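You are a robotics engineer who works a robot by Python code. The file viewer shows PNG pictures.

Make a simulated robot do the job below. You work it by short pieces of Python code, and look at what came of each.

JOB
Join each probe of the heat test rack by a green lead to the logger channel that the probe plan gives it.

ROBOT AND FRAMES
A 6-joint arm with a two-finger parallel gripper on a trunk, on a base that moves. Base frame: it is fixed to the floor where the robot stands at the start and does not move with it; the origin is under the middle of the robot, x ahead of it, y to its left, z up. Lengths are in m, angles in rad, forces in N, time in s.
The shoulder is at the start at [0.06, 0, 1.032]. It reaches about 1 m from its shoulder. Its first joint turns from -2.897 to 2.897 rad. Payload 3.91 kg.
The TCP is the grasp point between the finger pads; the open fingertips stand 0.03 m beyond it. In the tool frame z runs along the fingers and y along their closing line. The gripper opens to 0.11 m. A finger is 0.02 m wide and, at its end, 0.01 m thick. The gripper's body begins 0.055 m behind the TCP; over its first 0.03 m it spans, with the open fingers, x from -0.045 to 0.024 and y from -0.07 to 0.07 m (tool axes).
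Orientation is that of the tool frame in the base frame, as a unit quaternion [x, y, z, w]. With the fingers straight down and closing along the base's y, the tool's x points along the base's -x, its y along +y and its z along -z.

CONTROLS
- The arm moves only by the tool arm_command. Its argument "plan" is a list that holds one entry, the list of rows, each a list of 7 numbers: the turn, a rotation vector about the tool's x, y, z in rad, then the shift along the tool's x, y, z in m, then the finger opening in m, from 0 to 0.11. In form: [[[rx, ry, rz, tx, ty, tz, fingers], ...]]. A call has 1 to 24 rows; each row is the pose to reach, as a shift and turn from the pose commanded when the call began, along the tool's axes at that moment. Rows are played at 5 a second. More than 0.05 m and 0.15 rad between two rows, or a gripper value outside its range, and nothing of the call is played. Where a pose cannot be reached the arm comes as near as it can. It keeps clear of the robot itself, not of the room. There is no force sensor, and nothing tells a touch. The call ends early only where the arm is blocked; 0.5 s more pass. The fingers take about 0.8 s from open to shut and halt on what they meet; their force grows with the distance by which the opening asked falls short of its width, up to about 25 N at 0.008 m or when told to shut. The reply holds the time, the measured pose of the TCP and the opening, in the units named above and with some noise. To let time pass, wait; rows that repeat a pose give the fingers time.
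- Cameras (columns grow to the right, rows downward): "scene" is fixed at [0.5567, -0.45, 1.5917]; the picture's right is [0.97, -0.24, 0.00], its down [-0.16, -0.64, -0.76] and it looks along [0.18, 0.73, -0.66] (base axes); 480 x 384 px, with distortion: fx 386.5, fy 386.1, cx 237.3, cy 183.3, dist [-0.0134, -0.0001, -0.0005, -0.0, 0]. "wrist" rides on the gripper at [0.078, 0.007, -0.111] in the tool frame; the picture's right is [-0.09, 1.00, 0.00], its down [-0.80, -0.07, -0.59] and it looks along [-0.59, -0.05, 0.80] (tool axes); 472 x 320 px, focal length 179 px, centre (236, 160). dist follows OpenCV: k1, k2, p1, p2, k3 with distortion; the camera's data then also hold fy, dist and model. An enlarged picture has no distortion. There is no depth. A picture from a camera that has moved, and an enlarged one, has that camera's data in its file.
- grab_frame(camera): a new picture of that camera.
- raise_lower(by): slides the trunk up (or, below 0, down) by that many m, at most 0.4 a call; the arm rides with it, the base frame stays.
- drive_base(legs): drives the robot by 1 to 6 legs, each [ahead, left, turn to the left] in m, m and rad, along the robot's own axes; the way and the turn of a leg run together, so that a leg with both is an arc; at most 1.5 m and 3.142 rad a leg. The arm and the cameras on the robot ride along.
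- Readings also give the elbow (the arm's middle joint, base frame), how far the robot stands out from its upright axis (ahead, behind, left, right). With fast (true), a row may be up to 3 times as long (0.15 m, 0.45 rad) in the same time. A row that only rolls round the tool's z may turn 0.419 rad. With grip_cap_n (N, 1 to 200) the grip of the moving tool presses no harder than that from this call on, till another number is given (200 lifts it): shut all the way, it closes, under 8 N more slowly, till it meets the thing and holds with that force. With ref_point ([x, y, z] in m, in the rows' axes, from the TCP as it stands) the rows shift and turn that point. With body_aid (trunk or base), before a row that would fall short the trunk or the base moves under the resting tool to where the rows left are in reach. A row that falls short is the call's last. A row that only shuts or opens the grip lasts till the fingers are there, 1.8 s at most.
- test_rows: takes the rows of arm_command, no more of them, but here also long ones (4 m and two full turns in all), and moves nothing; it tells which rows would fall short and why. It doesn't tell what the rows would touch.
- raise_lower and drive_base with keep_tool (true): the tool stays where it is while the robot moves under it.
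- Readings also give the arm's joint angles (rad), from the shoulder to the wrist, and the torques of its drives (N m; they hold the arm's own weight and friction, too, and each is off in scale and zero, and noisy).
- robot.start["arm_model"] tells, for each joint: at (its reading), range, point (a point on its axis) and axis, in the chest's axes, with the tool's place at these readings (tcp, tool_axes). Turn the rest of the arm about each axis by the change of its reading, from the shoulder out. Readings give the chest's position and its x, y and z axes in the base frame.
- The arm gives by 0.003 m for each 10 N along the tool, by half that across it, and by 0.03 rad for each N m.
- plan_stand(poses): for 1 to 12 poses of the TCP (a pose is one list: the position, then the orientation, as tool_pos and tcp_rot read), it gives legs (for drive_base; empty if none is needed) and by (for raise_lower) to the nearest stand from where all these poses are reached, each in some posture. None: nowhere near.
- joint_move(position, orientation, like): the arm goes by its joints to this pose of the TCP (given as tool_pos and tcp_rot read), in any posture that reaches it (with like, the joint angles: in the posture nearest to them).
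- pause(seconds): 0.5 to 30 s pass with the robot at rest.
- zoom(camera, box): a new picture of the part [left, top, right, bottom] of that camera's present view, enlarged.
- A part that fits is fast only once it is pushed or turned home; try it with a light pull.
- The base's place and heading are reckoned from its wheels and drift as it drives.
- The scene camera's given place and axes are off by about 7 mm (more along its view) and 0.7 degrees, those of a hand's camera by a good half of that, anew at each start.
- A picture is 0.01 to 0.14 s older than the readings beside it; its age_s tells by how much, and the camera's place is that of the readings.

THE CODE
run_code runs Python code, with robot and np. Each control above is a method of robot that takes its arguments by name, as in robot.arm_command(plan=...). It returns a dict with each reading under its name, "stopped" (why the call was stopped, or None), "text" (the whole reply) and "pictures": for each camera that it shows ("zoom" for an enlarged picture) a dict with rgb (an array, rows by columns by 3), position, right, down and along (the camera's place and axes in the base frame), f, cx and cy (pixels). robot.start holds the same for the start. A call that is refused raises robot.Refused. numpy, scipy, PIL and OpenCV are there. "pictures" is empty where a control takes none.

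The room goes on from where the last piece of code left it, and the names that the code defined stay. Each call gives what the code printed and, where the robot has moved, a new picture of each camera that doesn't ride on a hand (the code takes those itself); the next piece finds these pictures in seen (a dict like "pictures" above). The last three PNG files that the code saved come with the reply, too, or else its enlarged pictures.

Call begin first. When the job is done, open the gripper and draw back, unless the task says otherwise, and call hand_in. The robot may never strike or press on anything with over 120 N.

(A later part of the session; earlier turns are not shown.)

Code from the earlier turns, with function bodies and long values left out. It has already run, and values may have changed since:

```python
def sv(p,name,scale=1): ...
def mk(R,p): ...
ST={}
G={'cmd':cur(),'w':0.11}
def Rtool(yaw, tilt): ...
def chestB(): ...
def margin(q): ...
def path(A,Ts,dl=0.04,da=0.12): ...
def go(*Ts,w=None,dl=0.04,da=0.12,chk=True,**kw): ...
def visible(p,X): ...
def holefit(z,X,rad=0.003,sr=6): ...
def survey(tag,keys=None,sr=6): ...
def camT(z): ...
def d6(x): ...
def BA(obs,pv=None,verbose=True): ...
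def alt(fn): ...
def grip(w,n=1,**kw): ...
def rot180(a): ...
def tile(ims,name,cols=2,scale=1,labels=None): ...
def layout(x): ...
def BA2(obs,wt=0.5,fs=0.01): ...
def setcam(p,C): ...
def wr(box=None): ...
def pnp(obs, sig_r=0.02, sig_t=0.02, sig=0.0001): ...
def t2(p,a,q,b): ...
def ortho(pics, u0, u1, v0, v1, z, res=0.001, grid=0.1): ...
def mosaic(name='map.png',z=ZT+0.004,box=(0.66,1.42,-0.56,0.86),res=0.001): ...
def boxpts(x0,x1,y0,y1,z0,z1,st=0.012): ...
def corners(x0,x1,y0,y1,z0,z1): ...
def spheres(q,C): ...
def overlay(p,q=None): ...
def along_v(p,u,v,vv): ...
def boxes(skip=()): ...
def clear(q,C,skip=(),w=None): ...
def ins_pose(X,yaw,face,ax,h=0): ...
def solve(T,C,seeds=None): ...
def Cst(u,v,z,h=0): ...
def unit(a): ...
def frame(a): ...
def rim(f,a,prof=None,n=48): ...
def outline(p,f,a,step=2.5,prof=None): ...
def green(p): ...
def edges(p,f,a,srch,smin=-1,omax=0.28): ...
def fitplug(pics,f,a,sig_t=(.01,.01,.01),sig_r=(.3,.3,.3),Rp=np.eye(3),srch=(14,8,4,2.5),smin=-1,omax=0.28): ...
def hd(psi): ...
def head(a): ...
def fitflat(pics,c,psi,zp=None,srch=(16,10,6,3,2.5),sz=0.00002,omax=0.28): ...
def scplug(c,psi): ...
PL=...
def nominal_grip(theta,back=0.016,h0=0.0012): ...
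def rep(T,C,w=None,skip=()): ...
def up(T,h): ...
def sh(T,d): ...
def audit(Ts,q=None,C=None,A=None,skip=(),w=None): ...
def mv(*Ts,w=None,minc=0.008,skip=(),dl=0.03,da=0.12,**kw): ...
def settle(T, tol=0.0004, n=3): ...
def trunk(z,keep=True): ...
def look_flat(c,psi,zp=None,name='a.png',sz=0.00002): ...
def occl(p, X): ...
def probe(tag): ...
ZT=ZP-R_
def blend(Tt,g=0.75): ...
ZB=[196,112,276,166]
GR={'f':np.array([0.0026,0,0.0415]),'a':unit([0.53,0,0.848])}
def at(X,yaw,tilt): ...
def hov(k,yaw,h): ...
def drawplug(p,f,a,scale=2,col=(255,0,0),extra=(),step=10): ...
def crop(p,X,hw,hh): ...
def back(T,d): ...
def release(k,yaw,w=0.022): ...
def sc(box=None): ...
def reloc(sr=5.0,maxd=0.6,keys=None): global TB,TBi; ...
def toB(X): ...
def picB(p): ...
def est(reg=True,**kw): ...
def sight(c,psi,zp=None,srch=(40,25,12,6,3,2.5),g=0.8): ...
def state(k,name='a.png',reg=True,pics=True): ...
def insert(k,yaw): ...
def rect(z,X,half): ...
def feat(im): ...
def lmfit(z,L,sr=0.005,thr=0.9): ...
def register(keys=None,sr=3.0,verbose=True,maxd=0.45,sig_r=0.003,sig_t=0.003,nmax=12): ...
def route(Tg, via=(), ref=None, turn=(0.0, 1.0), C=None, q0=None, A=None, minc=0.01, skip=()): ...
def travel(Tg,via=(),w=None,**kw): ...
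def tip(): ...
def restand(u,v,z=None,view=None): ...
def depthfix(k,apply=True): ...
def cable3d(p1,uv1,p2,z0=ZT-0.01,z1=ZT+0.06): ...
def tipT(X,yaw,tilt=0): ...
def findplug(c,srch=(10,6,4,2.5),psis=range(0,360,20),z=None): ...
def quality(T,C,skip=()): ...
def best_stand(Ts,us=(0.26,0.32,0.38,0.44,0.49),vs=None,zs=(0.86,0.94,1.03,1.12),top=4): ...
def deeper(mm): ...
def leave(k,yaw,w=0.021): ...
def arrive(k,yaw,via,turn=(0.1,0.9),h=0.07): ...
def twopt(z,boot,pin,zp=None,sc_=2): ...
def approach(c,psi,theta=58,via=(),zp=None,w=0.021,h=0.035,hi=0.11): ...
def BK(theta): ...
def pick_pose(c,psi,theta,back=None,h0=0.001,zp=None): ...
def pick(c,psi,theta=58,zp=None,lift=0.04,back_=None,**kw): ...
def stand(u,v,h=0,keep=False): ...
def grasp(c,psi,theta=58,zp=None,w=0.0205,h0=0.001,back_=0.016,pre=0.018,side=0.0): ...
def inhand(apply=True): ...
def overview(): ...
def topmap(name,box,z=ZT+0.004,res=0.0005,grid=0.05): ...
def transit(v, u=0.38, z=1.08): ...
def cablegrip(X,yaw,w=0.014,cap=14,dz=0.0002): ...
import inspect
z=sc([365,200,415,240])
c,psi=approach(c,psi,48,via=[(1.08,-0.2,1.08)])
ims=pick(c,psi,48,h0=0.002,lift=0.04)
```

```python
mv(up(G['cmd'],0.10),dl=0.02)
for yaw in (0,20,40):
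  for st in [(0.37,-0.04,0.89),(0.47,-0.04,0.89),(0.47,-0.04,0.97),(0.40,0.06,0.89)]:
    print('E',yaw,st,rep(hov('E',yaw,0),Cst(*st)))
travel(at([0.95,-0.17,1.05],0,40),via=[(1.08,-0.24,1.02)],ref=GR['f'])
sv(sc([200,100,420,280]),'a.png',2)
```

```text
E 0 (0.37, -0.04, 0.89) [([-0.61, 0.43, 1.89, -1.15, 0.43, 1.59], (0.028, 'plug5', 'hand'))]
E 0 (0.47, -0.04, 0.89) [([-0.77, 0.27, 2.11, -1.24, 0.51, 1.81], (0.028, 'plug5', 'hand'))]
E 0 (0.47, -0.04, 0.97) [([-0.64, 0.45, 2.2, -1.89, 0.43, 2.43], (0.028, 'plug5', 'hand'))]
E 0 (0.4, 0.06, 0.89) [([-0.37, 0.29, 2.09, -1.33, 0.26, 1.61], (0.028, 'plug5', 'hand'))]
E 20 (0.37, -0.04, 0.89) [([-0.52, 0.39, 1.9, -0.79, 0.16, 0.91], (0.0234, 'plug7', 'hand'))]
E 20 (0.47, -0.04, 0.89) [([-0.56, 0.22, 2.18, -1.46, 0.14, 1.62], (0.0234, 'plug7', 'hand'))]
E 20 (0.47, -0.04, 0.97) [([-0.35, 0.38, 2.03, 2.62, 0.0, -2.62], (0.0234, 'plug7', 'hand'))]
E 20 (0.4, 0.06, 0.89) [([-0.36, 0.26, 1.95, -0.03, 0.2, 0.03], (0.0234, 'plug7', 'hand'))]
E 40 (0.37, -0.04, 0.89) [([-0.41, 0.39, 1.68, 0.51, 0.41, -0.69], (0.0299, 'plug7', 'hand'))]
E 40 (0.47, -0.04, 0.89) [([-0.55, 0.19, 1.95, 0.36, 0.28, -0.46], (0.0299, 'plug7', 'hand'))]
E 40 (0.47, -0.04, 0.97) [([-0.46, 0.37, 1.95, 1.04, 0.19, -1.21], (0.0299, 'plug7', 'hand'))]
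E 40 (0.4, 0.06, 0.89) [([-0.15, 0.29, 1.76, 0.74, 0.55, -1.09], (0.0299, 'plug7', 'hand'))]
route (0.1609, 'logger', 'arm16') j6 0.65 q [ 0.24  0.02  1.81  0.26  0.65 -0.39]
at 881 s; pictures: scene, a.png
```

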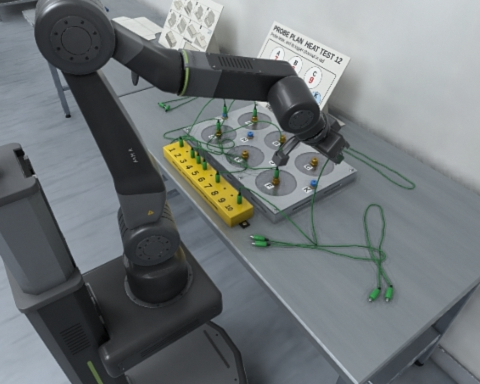

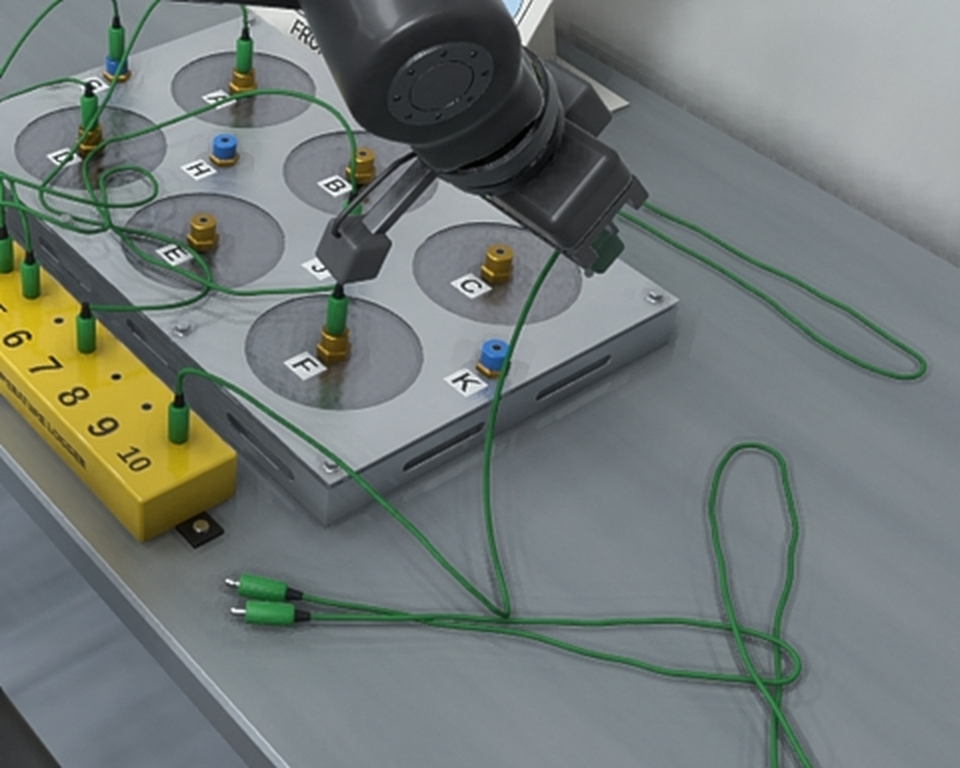

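```python
mv(at([0.92,-0.10,1.08],10,38))
stand(0.39,0.02,keep=True);trunk(0.90)
reloc(sr=8.0)
print(rep(hov('E',40,0),chestB()))
arrive('E',40,via=[(0.88,0.0,1.08),(0.91,0.13,1.03)])
sv(sc([180,100,350,236]),'b.png',2)
```

```text
chest [0.3908 0.0205 0.9677]
reg lK,K,lJ,lC,C,lB,B,lH,H 0.02 true-read [-4.7064 -0.0965  0.852 ] [ 0.0139 -0.1273  0.0075]
[([-0.25, 0.35, 1.74, 0.7, 0.47, -0.98], (0.0299, 'plug7', 'hand'))]
route (0.0959, 'plugF', 'hand') j6 0.61 q [-0.27  0.24  1.67  0.51  0.61 -0.75]
 inhand rim shift mm -0.14 (28)
 depthfix: boot not clear []
 face-hole [-1.02 -1.26 22.66] cmd z 22.1 axis [ 0.    -0.004] w 0.0124 tq [-12.18  -5.5 ] reg E,lH,lC,lB 0.01
at 893 s; pictures: scene, a.png, b.png
```

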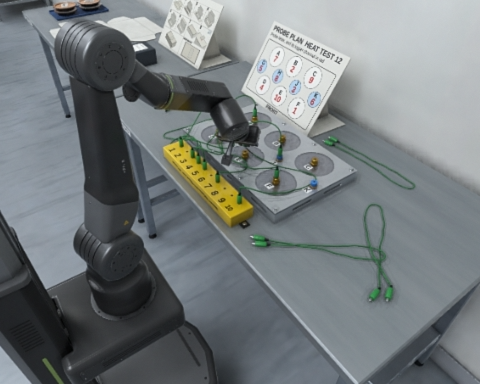

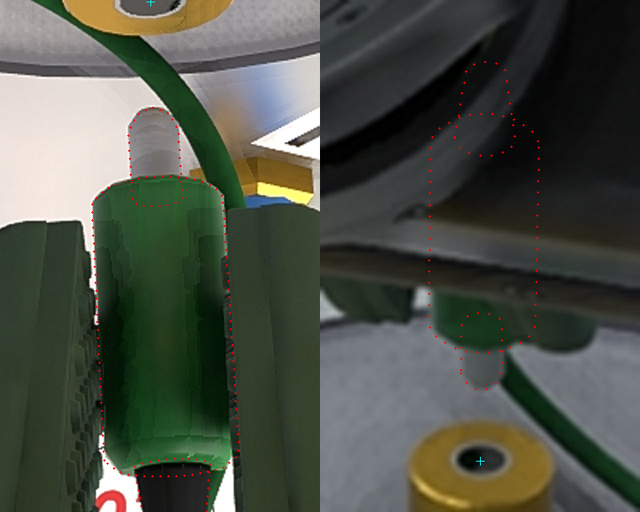

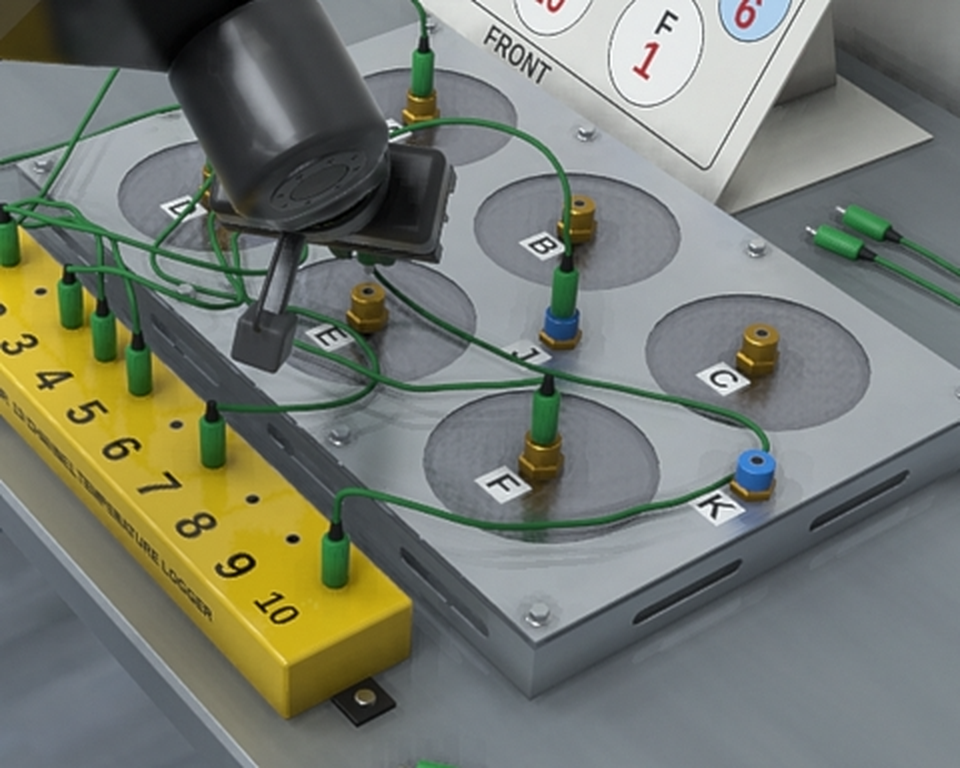

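```python
d=insert('E',40);print(d)
```

```text
inhand rim shift mm -0.01 (28)
 face-hole [-0.98 -1.25 22.66] cmd z 22.2 axis [ 0.    -0.004] w 0.0124 tq [-12.18  -5.5 ] reg E,lH,lC,lB,C 0.03
 face-hole [-1.05  1.22 12.5 ] cmd z 13.0 axis [-0.001 -0.004] w 0.0124 tq [-12.8   -5.86] reg E,lC,lB 0.01
 face-hole [-0.04  0.06 12.96] cmd z 13.0 axis [0.003 0.003] w 0.0124 tq [-12.7   -6.23] reg E,lH,lC,lB 0.02
 face-hole [0.09 0.3  6.01] cmd z 4.5 axis [0.001 0.002] w 0.0124 tq [-10.07  -3.23] reg lB 0.00
 inhand rim shift mm 0.12 (28)
 face-hole [-0.33 -0.01  0.43] cmd z -5.5 axis [0.009 0.007] w 0.0124 tq [-4.34 -0.06] reg lB 0.00
 face-hole [-0.48 -0.18  0.72] cmd z 0.8 axis [-0.002  0.002] w 0.0124 tq [-11.84  -5.23] reg lB 0.00
 face-hole [-0.59  0.16  0.12] cmd z -5.0 axis [0.013 0.008] w 0.0124 tq [-4.48  0.71] reg lB 0.00
 inhand rim shift mm 0.02 (28)
[-0.5948  0.1573  0.122 ]
at 897 s; pictures: scene, a.png
```

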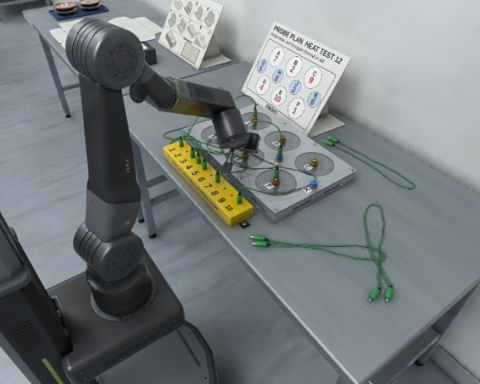

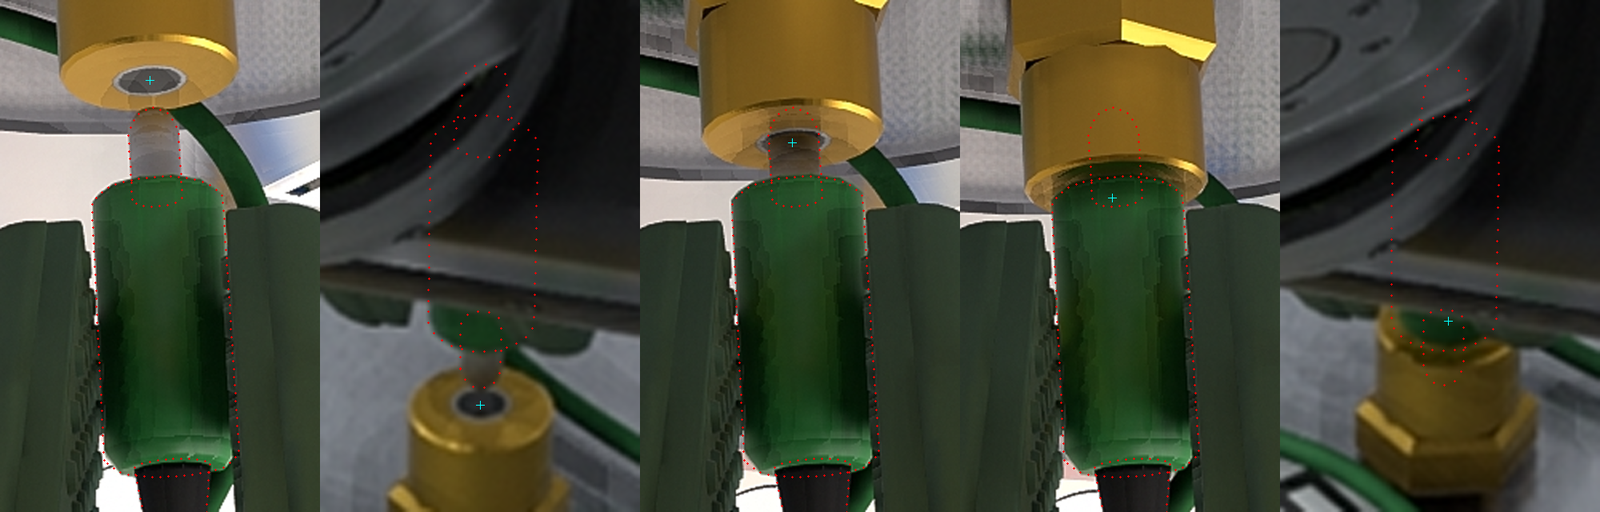

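```python
leave('E',40)
mv(up(G['cmd'],0.12))
travel(mk(Rtool(0,10),[0.95,-0.05,1.2]))
sv(sc([180,100,350,236]),'b.png',2)
z=sc([240,220,300,268]);sv(z,'a.png',2)
```

```text
route (0.2136, 'plugF', 'hand') j6 1.0 q [ 0.01  0.39  0.81  0.    1.77 -0.01]
at 906 s; pictures: scene, b.png, a.png
```

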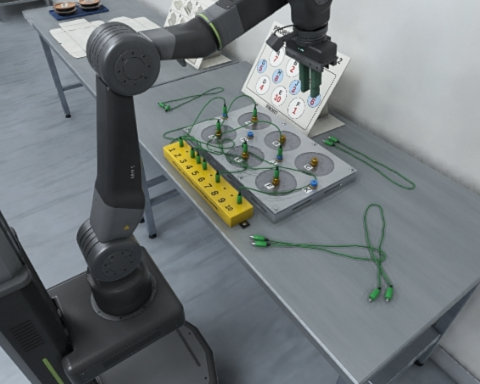

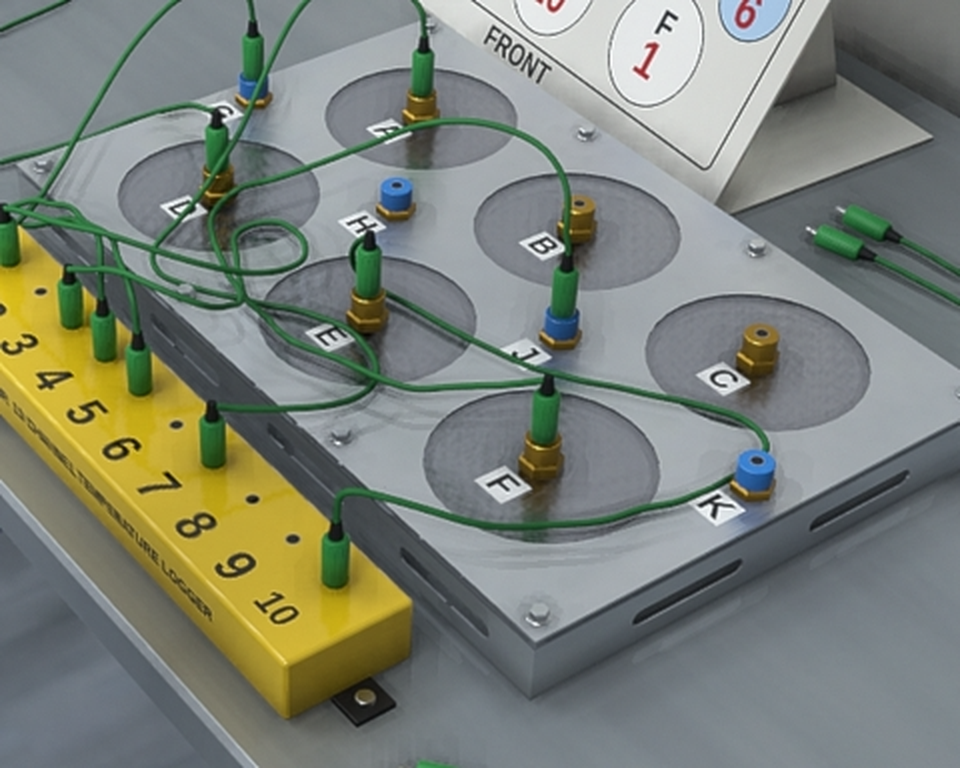

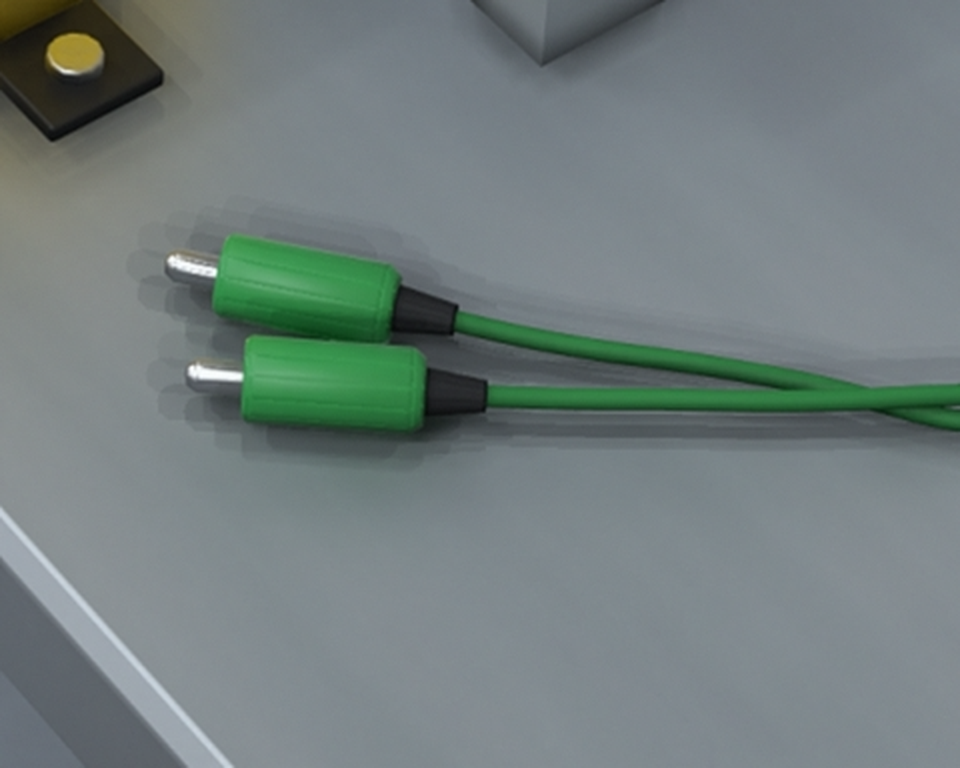

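```python
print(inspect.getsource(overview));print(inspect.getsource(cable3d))
travel(mk(Rtool(0,-15),[1.02,0.12,1.17]))
reloc(sr=6.0)
pics=topmap('a.png',(0.74,1.16,-0.1,0.42),z=0.879)
sv(wr(),'b.png',2)
```

```text
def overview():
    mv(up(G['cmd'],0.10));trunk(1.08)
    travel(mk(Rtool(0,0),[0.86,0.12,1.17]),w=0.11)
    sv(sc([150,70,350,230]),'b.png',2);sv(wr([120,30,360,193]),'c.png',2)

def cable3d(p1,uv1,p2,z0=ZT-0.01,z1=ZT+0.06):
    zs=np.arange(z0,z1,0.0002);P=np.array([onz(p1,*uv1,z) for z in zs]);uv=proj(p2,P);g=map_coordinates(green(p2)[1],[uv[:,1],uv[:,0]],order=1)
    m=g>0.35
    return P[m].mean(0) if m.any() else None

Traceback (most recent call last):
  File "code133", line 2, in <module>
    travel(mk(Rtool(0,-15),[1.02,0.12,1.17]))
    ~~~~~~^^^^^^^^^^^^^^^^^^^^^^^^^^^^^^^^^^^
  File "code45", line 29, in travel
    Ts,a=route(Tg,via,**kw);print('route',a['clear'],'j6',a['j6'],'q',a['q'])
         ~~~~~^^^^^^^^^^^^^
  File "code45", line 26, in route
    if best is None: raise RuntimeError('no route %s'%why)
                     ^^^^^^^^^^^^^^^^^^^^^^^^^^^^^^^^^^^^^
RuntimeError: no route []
at 906 s; pictures: none, as the robot has not moved
```

```python
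trunk(1.08)
travel(mk(Rtool(0,-15),[1.02,0.12,1.15]))
reloc(sr=6.0)
pics=topmap('a.png',(0.74,1.16,-0.1,0.42),z=0.879)
sv(wr(),'b.png',2)
```

```text
route (0.2424, 'board5', 'hand') j6 1.34 q [-0.26  0.8   0.81  0.07  1.79  0.26]
reg H,lB,C,lH,lF,K,lC,lK,lA,lG 0.03 true-read [2.026  0.297  2.1239] [ 0.0267 -0.0294 -0.0633]
at 911 s; pictures: scene, a.png, b.png
```

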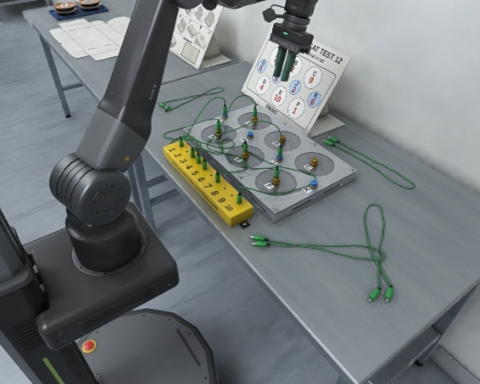

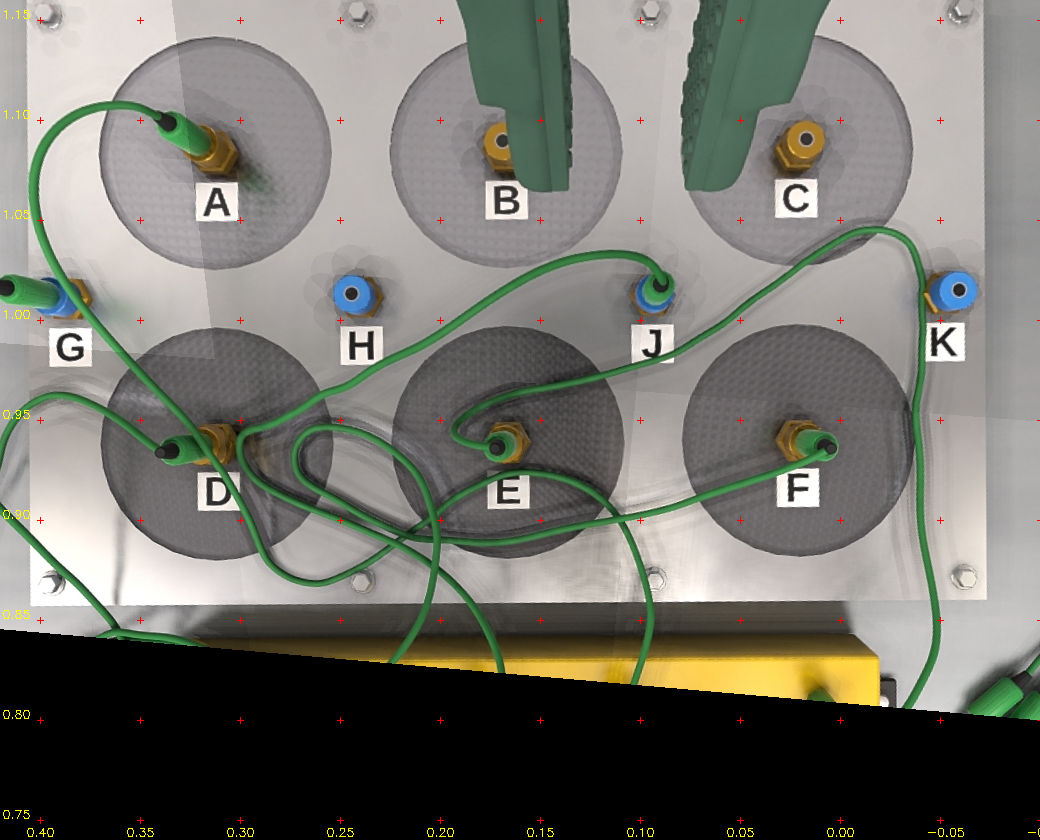

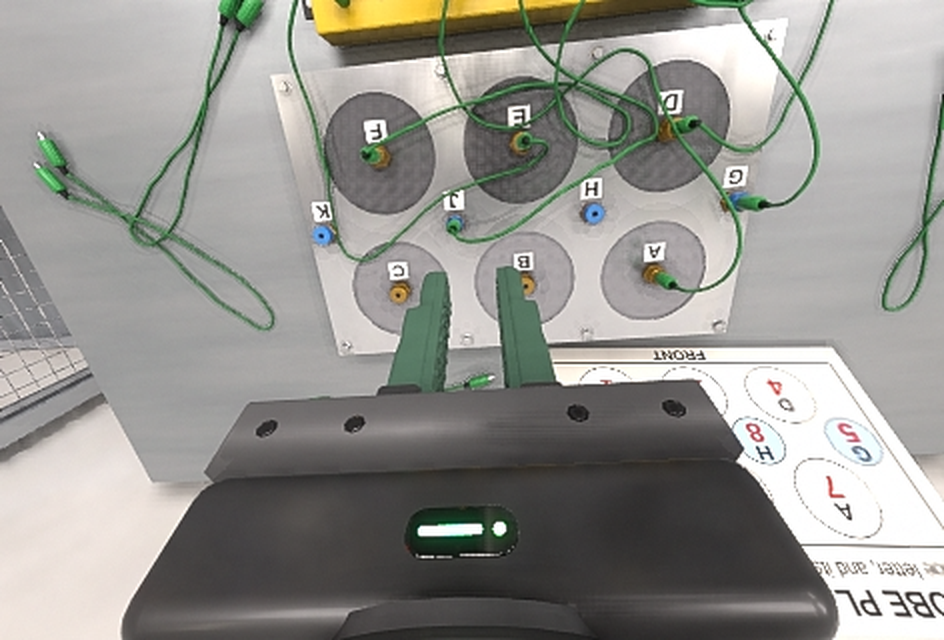

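```python
travel(mk(Rtool(0,-20),[0.97,-0.22,1.08]),via=[(1.0,-0.05,1.13)])
pics=topmap('a.png',(0.72,1.10,-0.47,-0.06),res=0.0004)
```

```text
route (0.2453, 'board5', 'hand') j6 1.68 q [ 0.29  0.86  0.94 -0.1   1.68 -0.28]
at 914 s; pictures: scene, a.png
```

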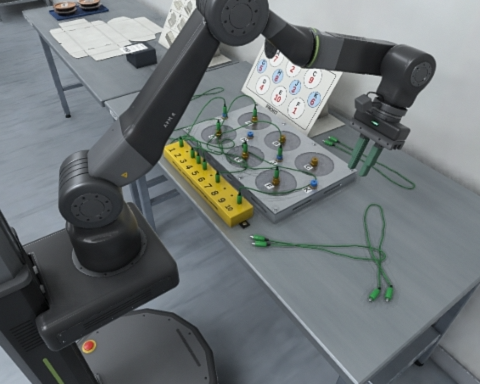

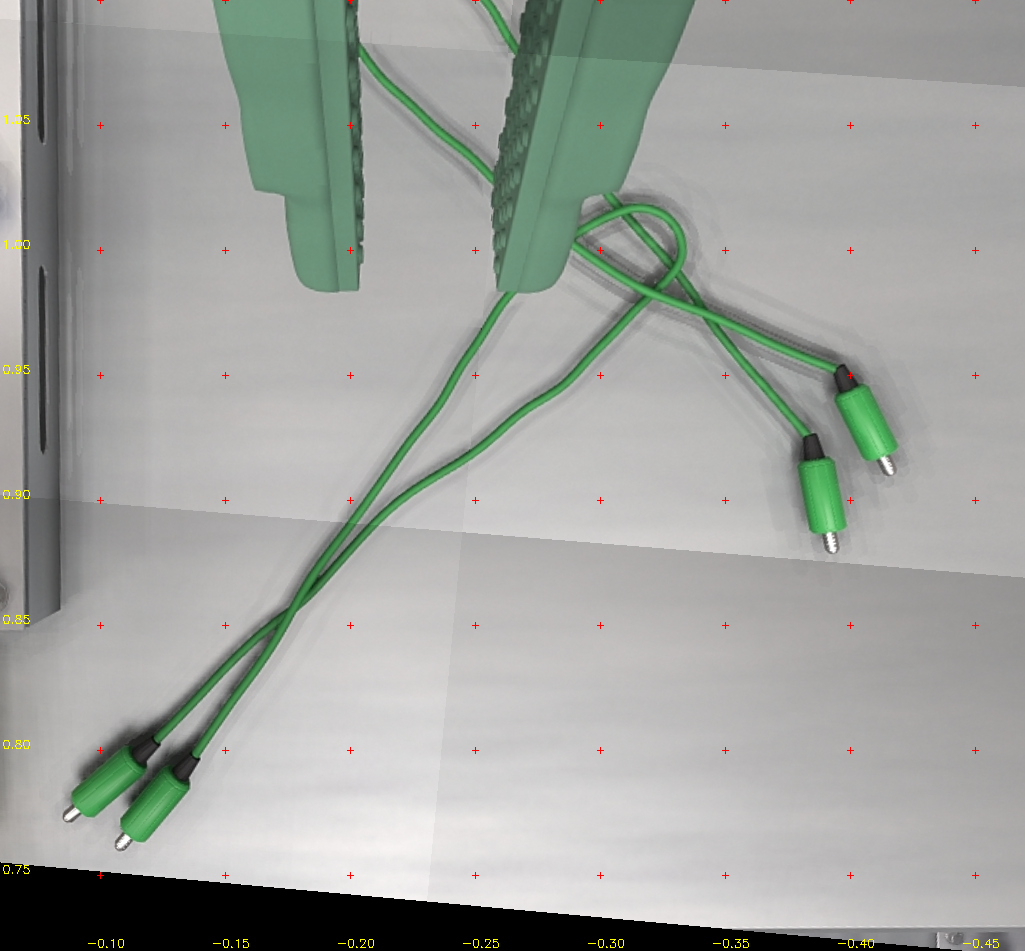

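```python
Xc,im=cablegrip((0.94,-0.2348),-32)
sv({'rgb':im},'a.png',1.5)
```

```text
route (0.1477, 'rack', 'hand') j6 0.91 q [ 0.36  0.86  1.36 -0.    0.91  0.19]
at 918 s; pictures: scene, a.png
```

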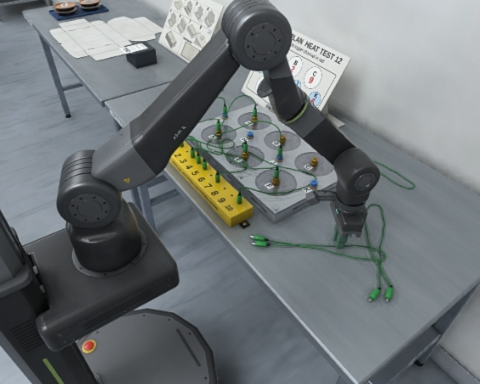

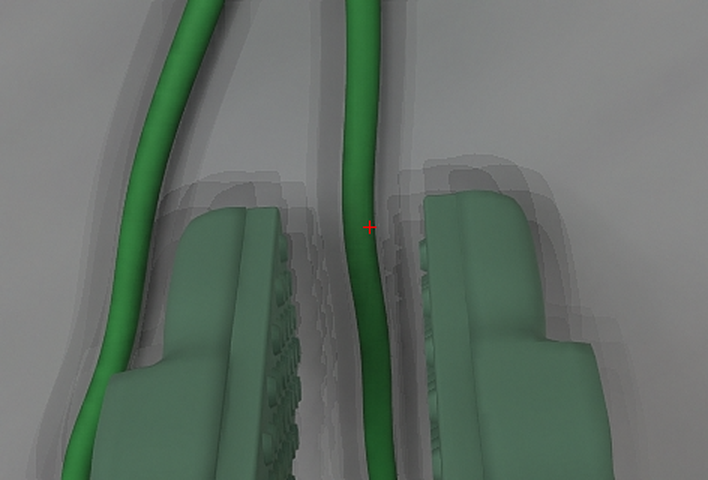

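```python
go(tipT(Xc,-32),dl=0.006);grip(0.0,grip_cap_n=14);print(ST['width'])
mv(tipT(Xc+[0,0,0.02],-32),dl=0.01)
mv(tipT([0.875,-0.295,ZT+0.02],-55),tipT([0.865,-0.345,ZT+0.015],-62),dl=0.01)
sv(sc([235,210,395,338]),'a.png',2)
```

```text
0.0026
at 924 s; pictures: scene, a.png
```

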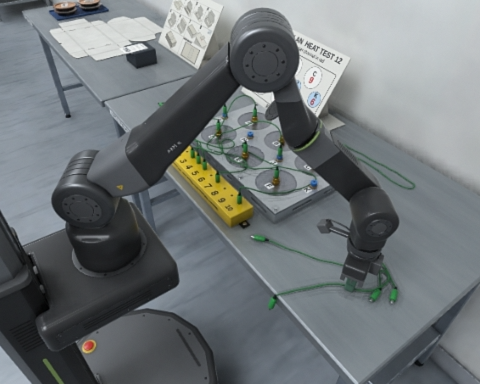

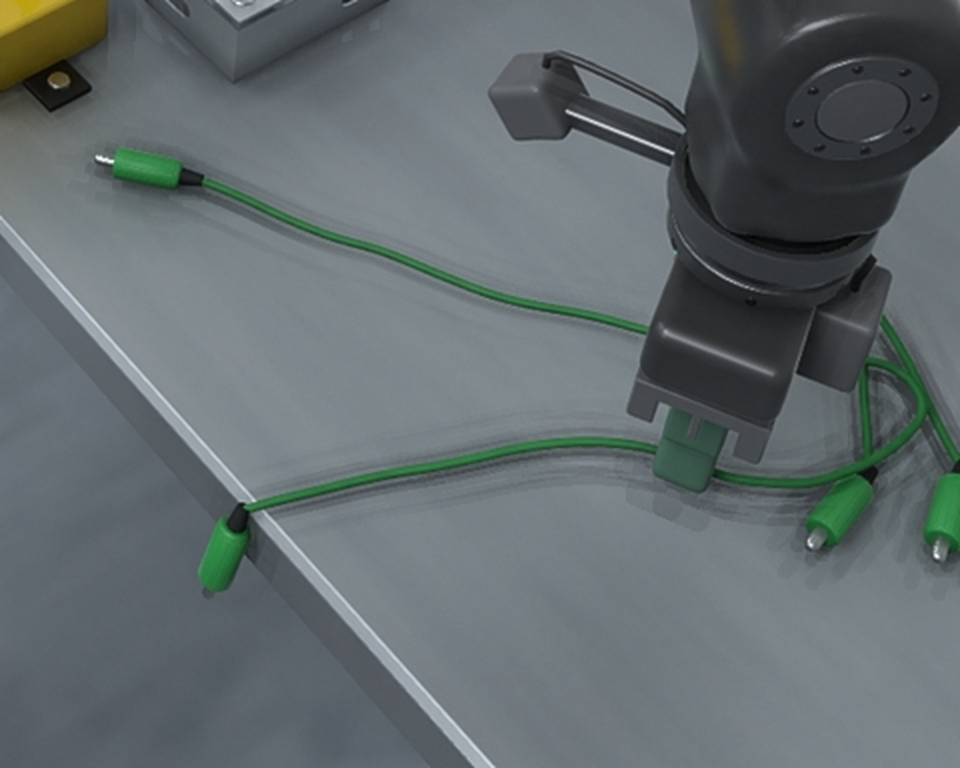

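```python
mv(tipT([0.83,-0.315,ZT+0.09],-45),tipT([0.84,-0.30,ZT+0.15],-30),tipT([0.90,-0.29,ZT+0.14],-20),dl=0.012)
sv(sc([235,200,415,344]),'a.png',2)
```

```text
at 929 s; pictures: scene, a.png
```

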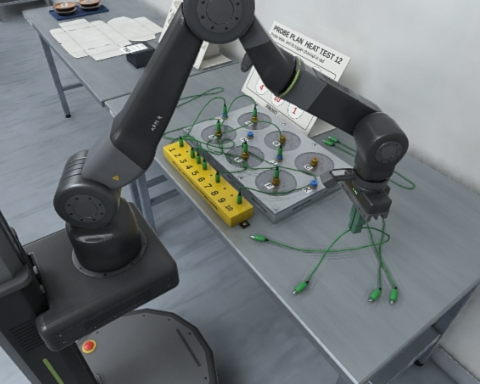

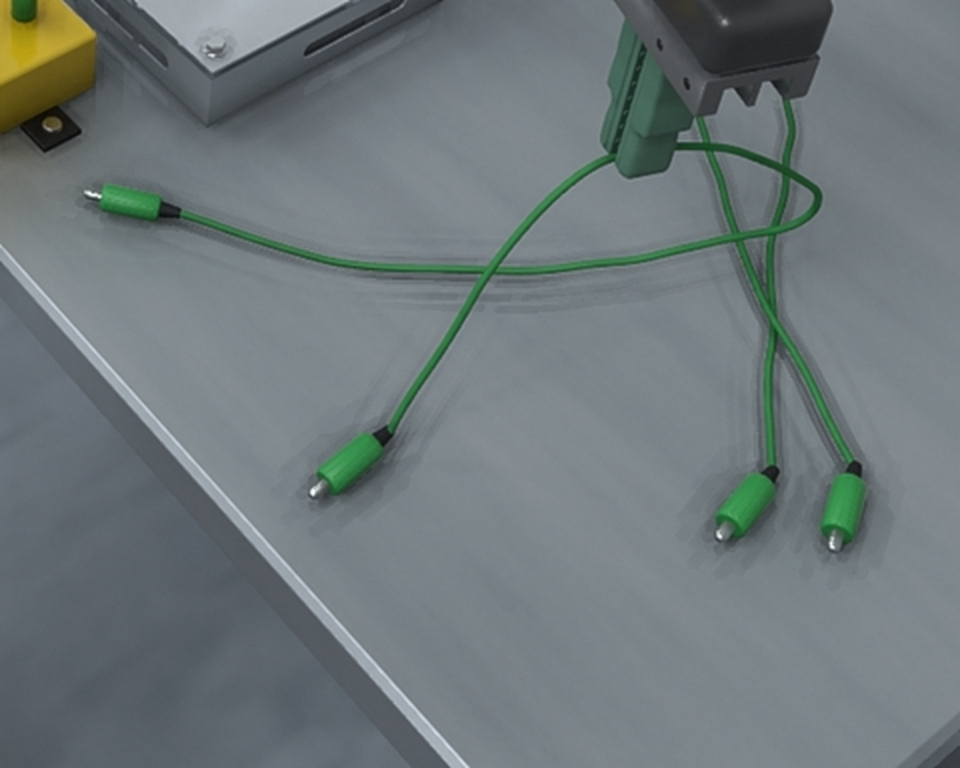

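```python
mv(tipT([0.98,-0.29,ZT+0.09],-15),tipT([1.03,-0.285,ZT+0.025],-15),dl=0.012)
sv(sc([235,190,435,350]),'a.png',2)
```

```text
at 933 s; pictures: scene, a.png
```

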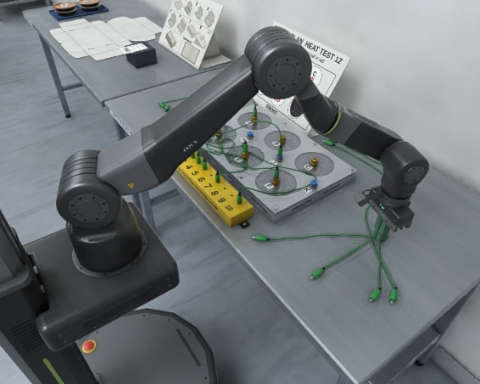

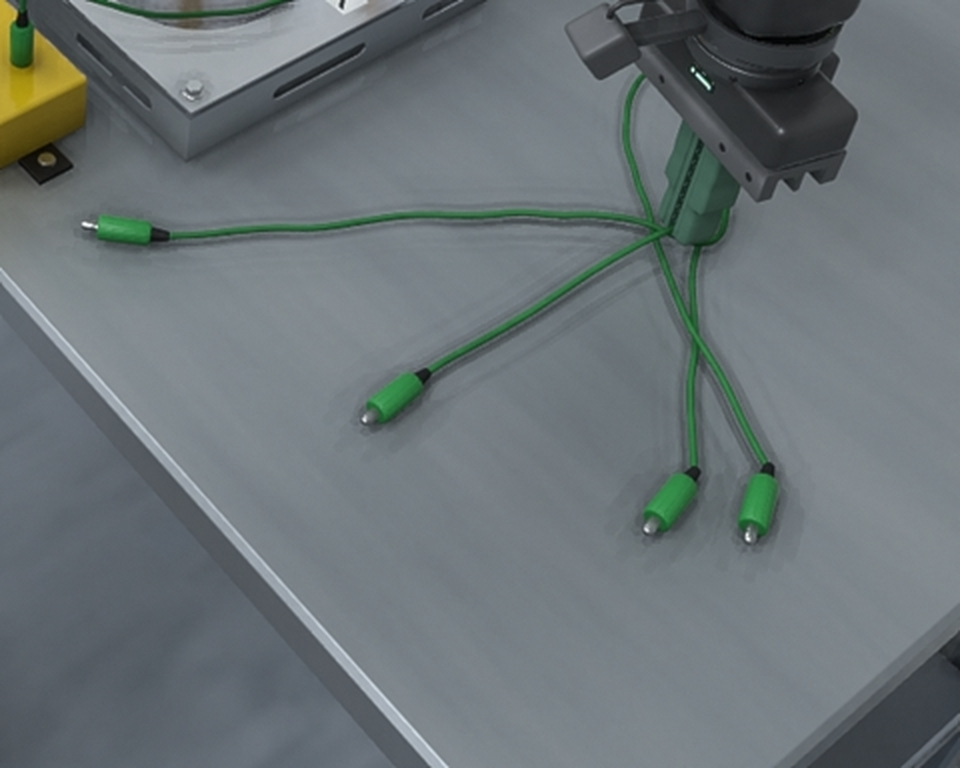

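```python
mv(tipT([1.09,-0.295,ZT+0.02],-15),tipT([1.09,-0.295,ZT+0.012],-15),dl=0.012)
grip(0.03,grip_cap_n=200);print(ST['width'])
mv(up(G['cmd'],0.035),dl=0.012)
tile([wr(),sc([235,190,435,350])],'a.png',cols=2,scale=1.5)
```

```text
0.0297
at 938 s; pictures: scene, a.png
```

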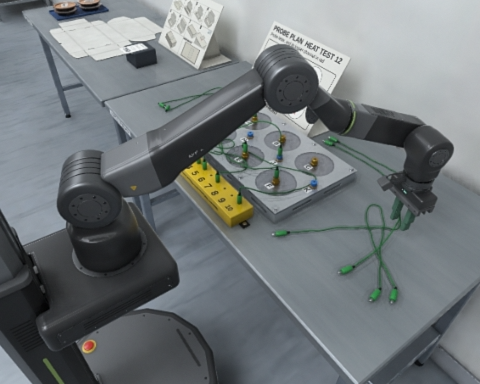

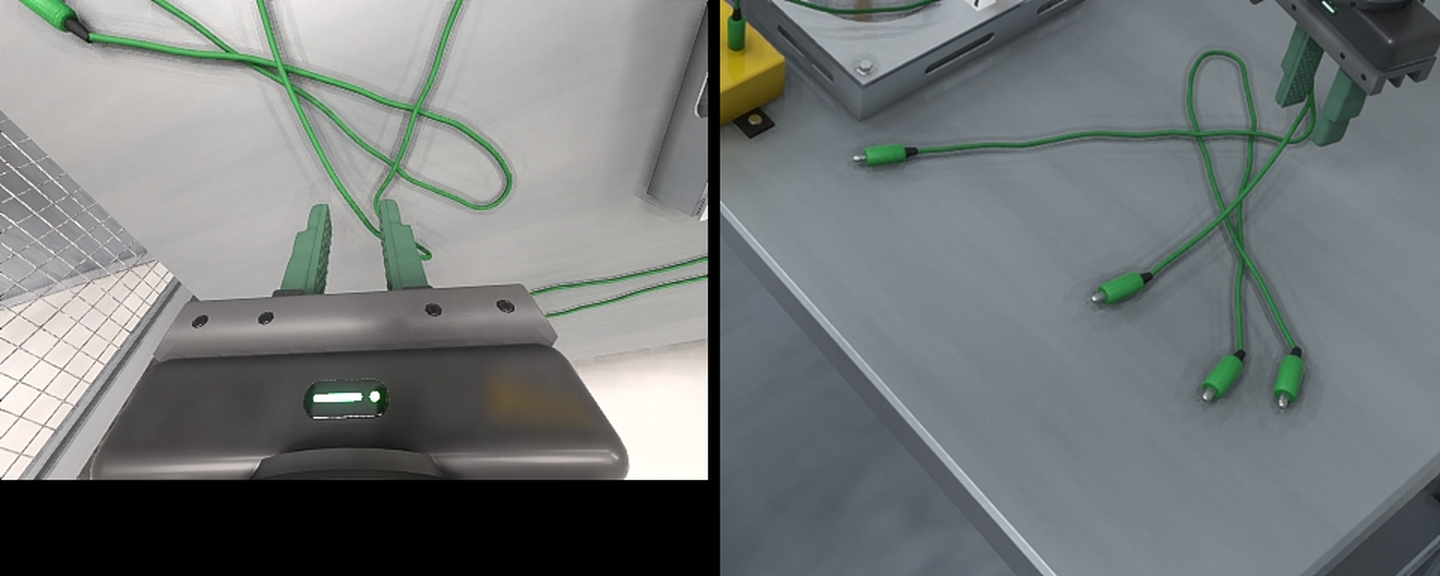

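```python
mv(up(G['cmd'],0.10))
z=sc([235,190,435,350])
PL['P1b']=twopt(z,(917-720,152),(853-720,159),sc_=1.5)
PL['P1a']=twopt(z,(1152-720,276),(1093-720,299),sc_=1.5)
PL['P4a']=twopt(z,(1242-720,351),(1204-720,399),sc_=1.5)
PL['P4b']=twopt(z,(1297-720,350),(1283-720,406),sc_=1.5)
for k in ('P1b','P1a'):
 for th in (58,50):
  for st in [(0.39,0.02,1.08),(0.37,0.02,0.9),(0.37,-0.1,1.08),(0.45,-0.1,1.12)]:
    print(k,th,st,rep(pick_pose(*PL[k],th),Cst(*st)))
```

```text
[ 0.8471 -0.1227  0.8276] 156.8 ([31], 0.36) len 48.0
[ 0.9012 -0.305   0.8276] 168.6 (0, 9) len 47.3
[ 0.9034 -0.3877  0.8276] -168.7 ([34], 0.34) len 48.3
[ 0.9364 -0.4122  0.8276] -153.0 ([33], 0.37) len 45.7
P1b 58 (0.39, 0.02, 1.08) [([0.26, 1.29, 1.06, 0.13, 1.8, 0.11], (0.0062, 'rack', 'hand'))]
P1b 58 (0.37, 0.02, 0.9) []
P1b 58 (0.37, -0.1, 1.08) [([0.06, 1.27, 1.09, 0.29, 1.77, 0.25], (0.0062, 'rack', 'hand'))]
P1b 58 (0.45, -0.1, 1.12) [([0.07, 1.26, 1.33, 0.28, 1.53, 0.17], (0.0062, 'rack', 'hand'))]
P1b 50 (0.39, 0.02, 1.08) [([0.25, 1.21, 1.15, 0.12, 1.64, 0.1], (0.0076, 'rack', 'hand'))]
P1b 50 (0.37, 0.02, 0.9) [([0.25, 0.94, 1.09, 0.13, 1.97, 0.15], (0.0076, 'rack', 'hand'))]
P1b 50 (0.37, -0.1, 1.08) [([0.05, 1.19, 1.18, 0.27, 1.61, 0.24], (0.0076, 'rack', 'hand'))]
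P1b 50 (0.45, -0.1, 1.12) [([0.06, 1.19, 1.42, 0.27, 1.38, 0.17], (0.0076, 'rack', 'hand'))]
P1a 58 (0.39, 0.02, 1.08) []
P1a 58 (0.37, 0.02, 0.9) []
P1a 58 (0.37, -0.1, 1.08) []
P1a 58 (0.45, -0.1, 1.12) [([0.29, 1.39, 1.0, -0.08, 1.77, -0.07], (0.0235, 'table', 'hand'))]
P1a 50 (0.39, 0.02, 1.08) [([0.43, 1.44, 0.62, -0.19, 1.93, -0.22], (0.0377, 'table', 'hand'))]
P1a 50 (0.37, 0.02, 0.9) []
P1a 50 (0.37, -0.1, 1.08) [([0.26, 1.36, 0.79, -0.05, 1.86, -0.05], (0.0377, 'table', 'hand'))]
P1a 50 (0.45, -0.1, 1.12) [([0.3, 1.31, 1.09, -0.07, 1.6, -0.07], (0.0377, 'table', 'hand'))]
at 939 s; pictures: scene, 3535_zoom.png
```

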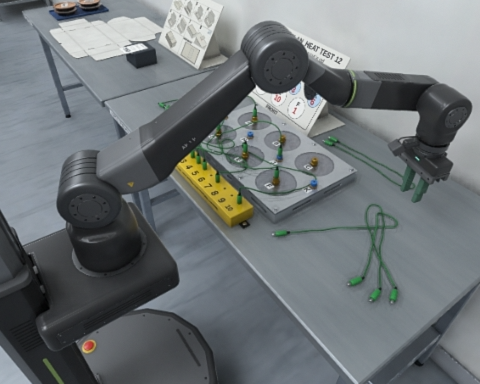

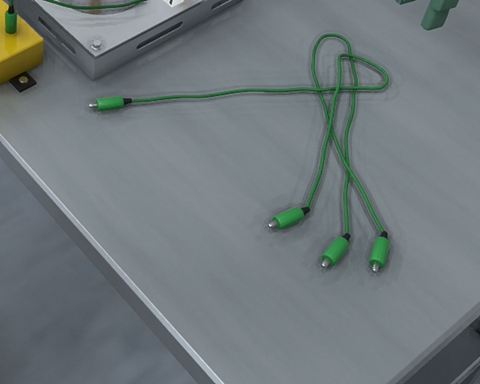

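```python
c,psi,qq,z=scplug(*PL['P1b']);print(c,psi,qq);sv({'rgb':drawplug(z,c+0.015*hd(psi),hd(psi),1)},'a.png',1.5)
for th in (58,50,45,42):
    print(th,rep(pick_pose(c,psi,th),chestB()),rep(pick_pose(c,psi,th),chestB(),w=0.021))
```

```text
[ 0.8467 -0.1235  0.8276] 155.58083561148914 ([76], 0.47)
58 [([0.27, 1.28, 1.06, 0.14, 1.8, 0.12], (0.009, 'rack', 'hand'))] [([0.27, 1.28, 1.06, 0.14, 1.8, 0.12], (0.001, 'table', 'hand'))]
50 [([0.26, 1.21, 1.15, 0.13, 1.64, 0.12], (0.0104, 'rack', 'hand'))] [([0.26, 1.21, 1.15, 0.13, 1.64, 0.12], (0.001, 'table', 'hand'))]
45 [([0.26, 1.16, 1.21, 0.12, 1.54, 0.12], (0.0128, 'rack', 'hand'))] [([0.26, 1.16, 1.21, 0.12, 1.54, 0.12], (0.001, 'table', 'hand'))]
42 [([0.26, 1.14, 1.25, 0.11, 1.48, 0.12], (0.0152, 'rack', 'hand'))] [([0.26, 1.14, 1.25, 0.11, 1.48, 0.12], (0.001, 'table', 'hand'))]
at 939 s; pictures: a.png
```

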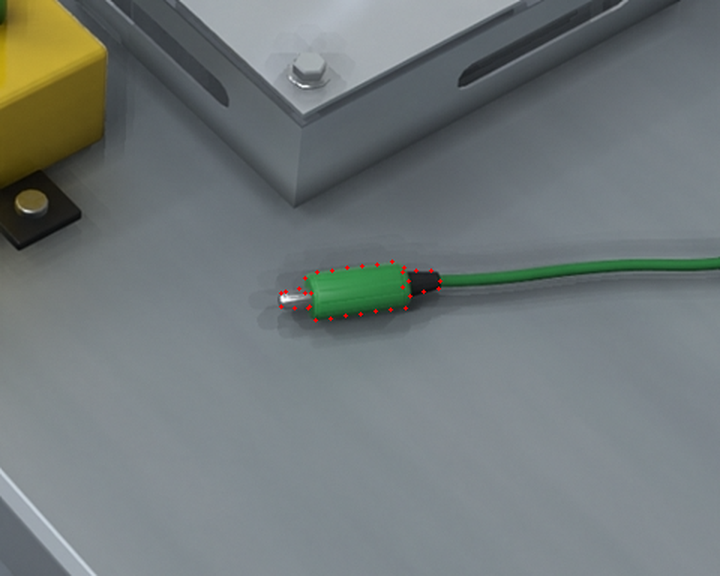

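```python
c,psi=approach(c,151,54,via=[(0.95,-0.2,1.0)],h=0.04)
print(rep(pick_pose(c,psi,54),chestB()))
```

```text
[([0.29, 1.24, 1.11, 0.18, 1.72, 0.15], (0.017, 'rack', 'hand'))]
route (0.1093, 'rack', 'hand') j6 1.47 q [0.29 1.05 1.14 0.18 1.88 0.18]
plug [ 0.8464 -0.1235  0.8276] 155.4 ([148], 0.11) shift [-0.2 -0.  -0. ]
[([0.27, 1.24, 1.11, 0.13, 1.72, 0.11], (0.0102, 'rack', 'hand'))]
at 943 s; pictures: scene, a.png
```

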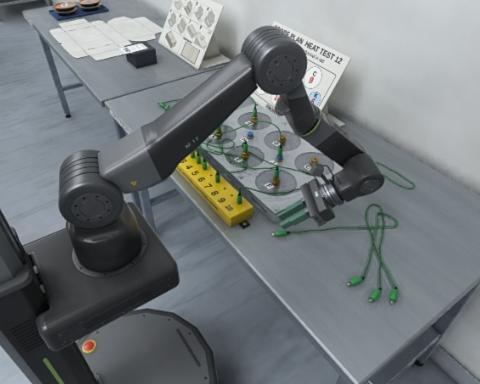

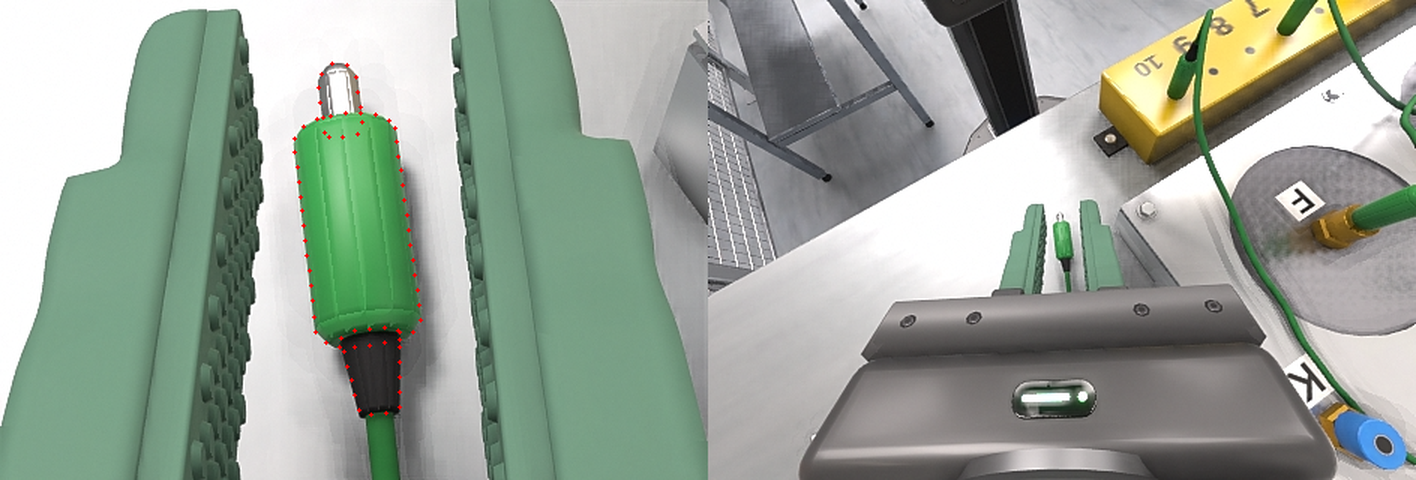

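```python
ims=pick(c,psi,54,lift=0.05)
tile(ims+[wr(ZB),wr()],'a.png',cols=2)
for st in [(0.39,0.02,0.89),(0.36,0.02,0.88),(0.36,-0.02,0.87)]:
    print(st,rep(hov('8',0,0),Cst(*st)))
```

```text
byz [0.0058 0.0001 0.0404] ([176], 0.2) byscale [0.0056 0.0001 0.0407] ([177], 0.25) dz -0.30 a [ 0.586  -0.0034  0.8103] off [-0.6  0.4  0.6]
width 0.0126
GR {'f': array([ 0.0057, -0.0001,  0.0407]), 'a': array([0.586 , 0.    , 0.8103])}
 inhand rim shift mm 0.12 (28)
(0.39, 0.02, 0.89) [([-0.43, 0.04, 2.34, -0.96, 0.3, 1.29], (0.0575, 'plug7', 'hand'))]
(0.36, 0.02, 0.88) [([-0.41, 0.09, 2.25, -0.82, 0.32, 1.13], (0.0575, 'plug7', 'hand'))]
(0.36, -0.02, 0.87) [([-0.55, 0.09, 2.2, -0.84, 0.42, 1.25], (0.0575, 'plug7', 'hand'))]
at 946 s; pictures: scene, a.png
```

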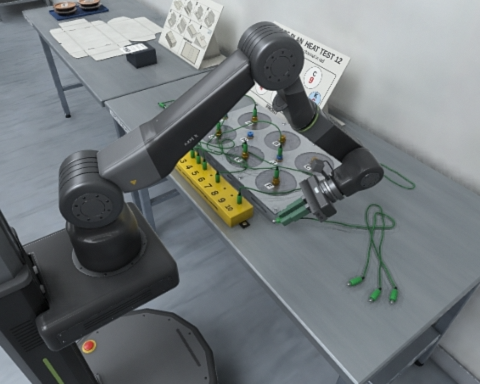

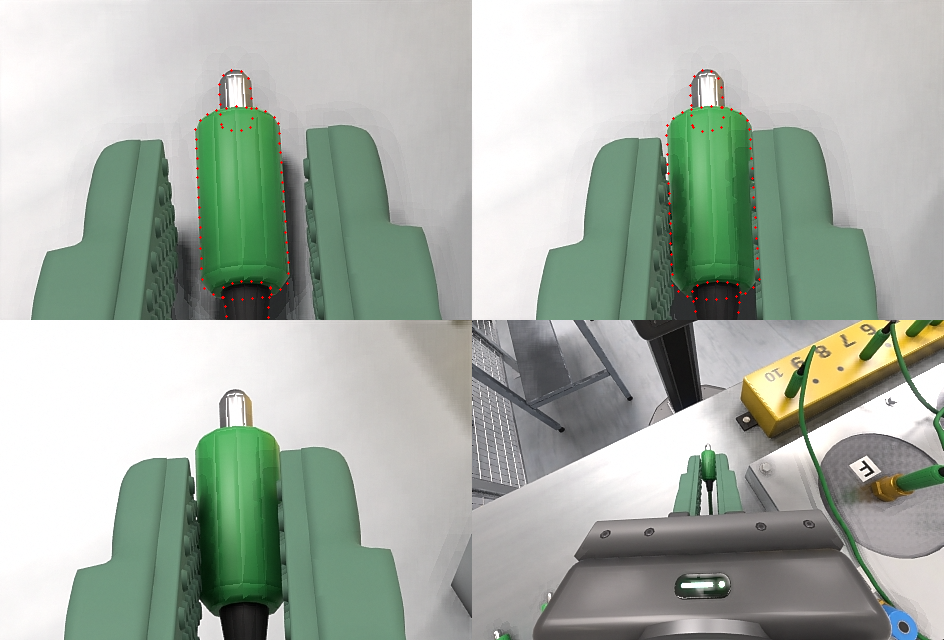

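```python
mv(up(G['cmd'],0.06),dl=0.02)
travel(at([0.86,-0.14,1.03],0,15),ref=GR['f'])
stand(0.36,0.0,keep=True);trunk(0.88)
mv(at([0.85,-0.10,1.03],0,34))
reloc(sr=8.0)
arrive('8',0,via=[(0.80,0.02,1.02),(0.787,0.077,0.97)])
sv(sc([190,150,430,342]),'b.png',2)
```

```text
route (0.1198, 'plugF', 'hand') j6 0.79 q [ 0.26  0.35  1.75  0.09  0.79 -0.32]
chest [0.3596 0.0012 1.0789]
reg lF,lK,K,lC,C,lB,H,B 0.02 true-read [-2.6935 -1.484   0.2014] [ 0.0497 -0.0038  0.1172]
route (0.1142, 'plug7', 'hand') j6 0.62 q [-0.52 -0.03  2.07 -0.53  0.62  0.89]
 inhand rim shift mm -0.20 (28)
 depthfix px [3.1 3.  3.  3.  2.9 2.9 2.3] gain 1.70 -> 1.73 mm
 face-hole [-1.27 -0.36 21.88] cmd z 22.2 axis [-0.002  0.002] w 0.0126 tq [-5.6  -5.66] reg d8,d7,d9,d6,d10,8,d5,9,6,d4,lF 0.03
at 963 s; pictures: scene, a.png, b.png
```

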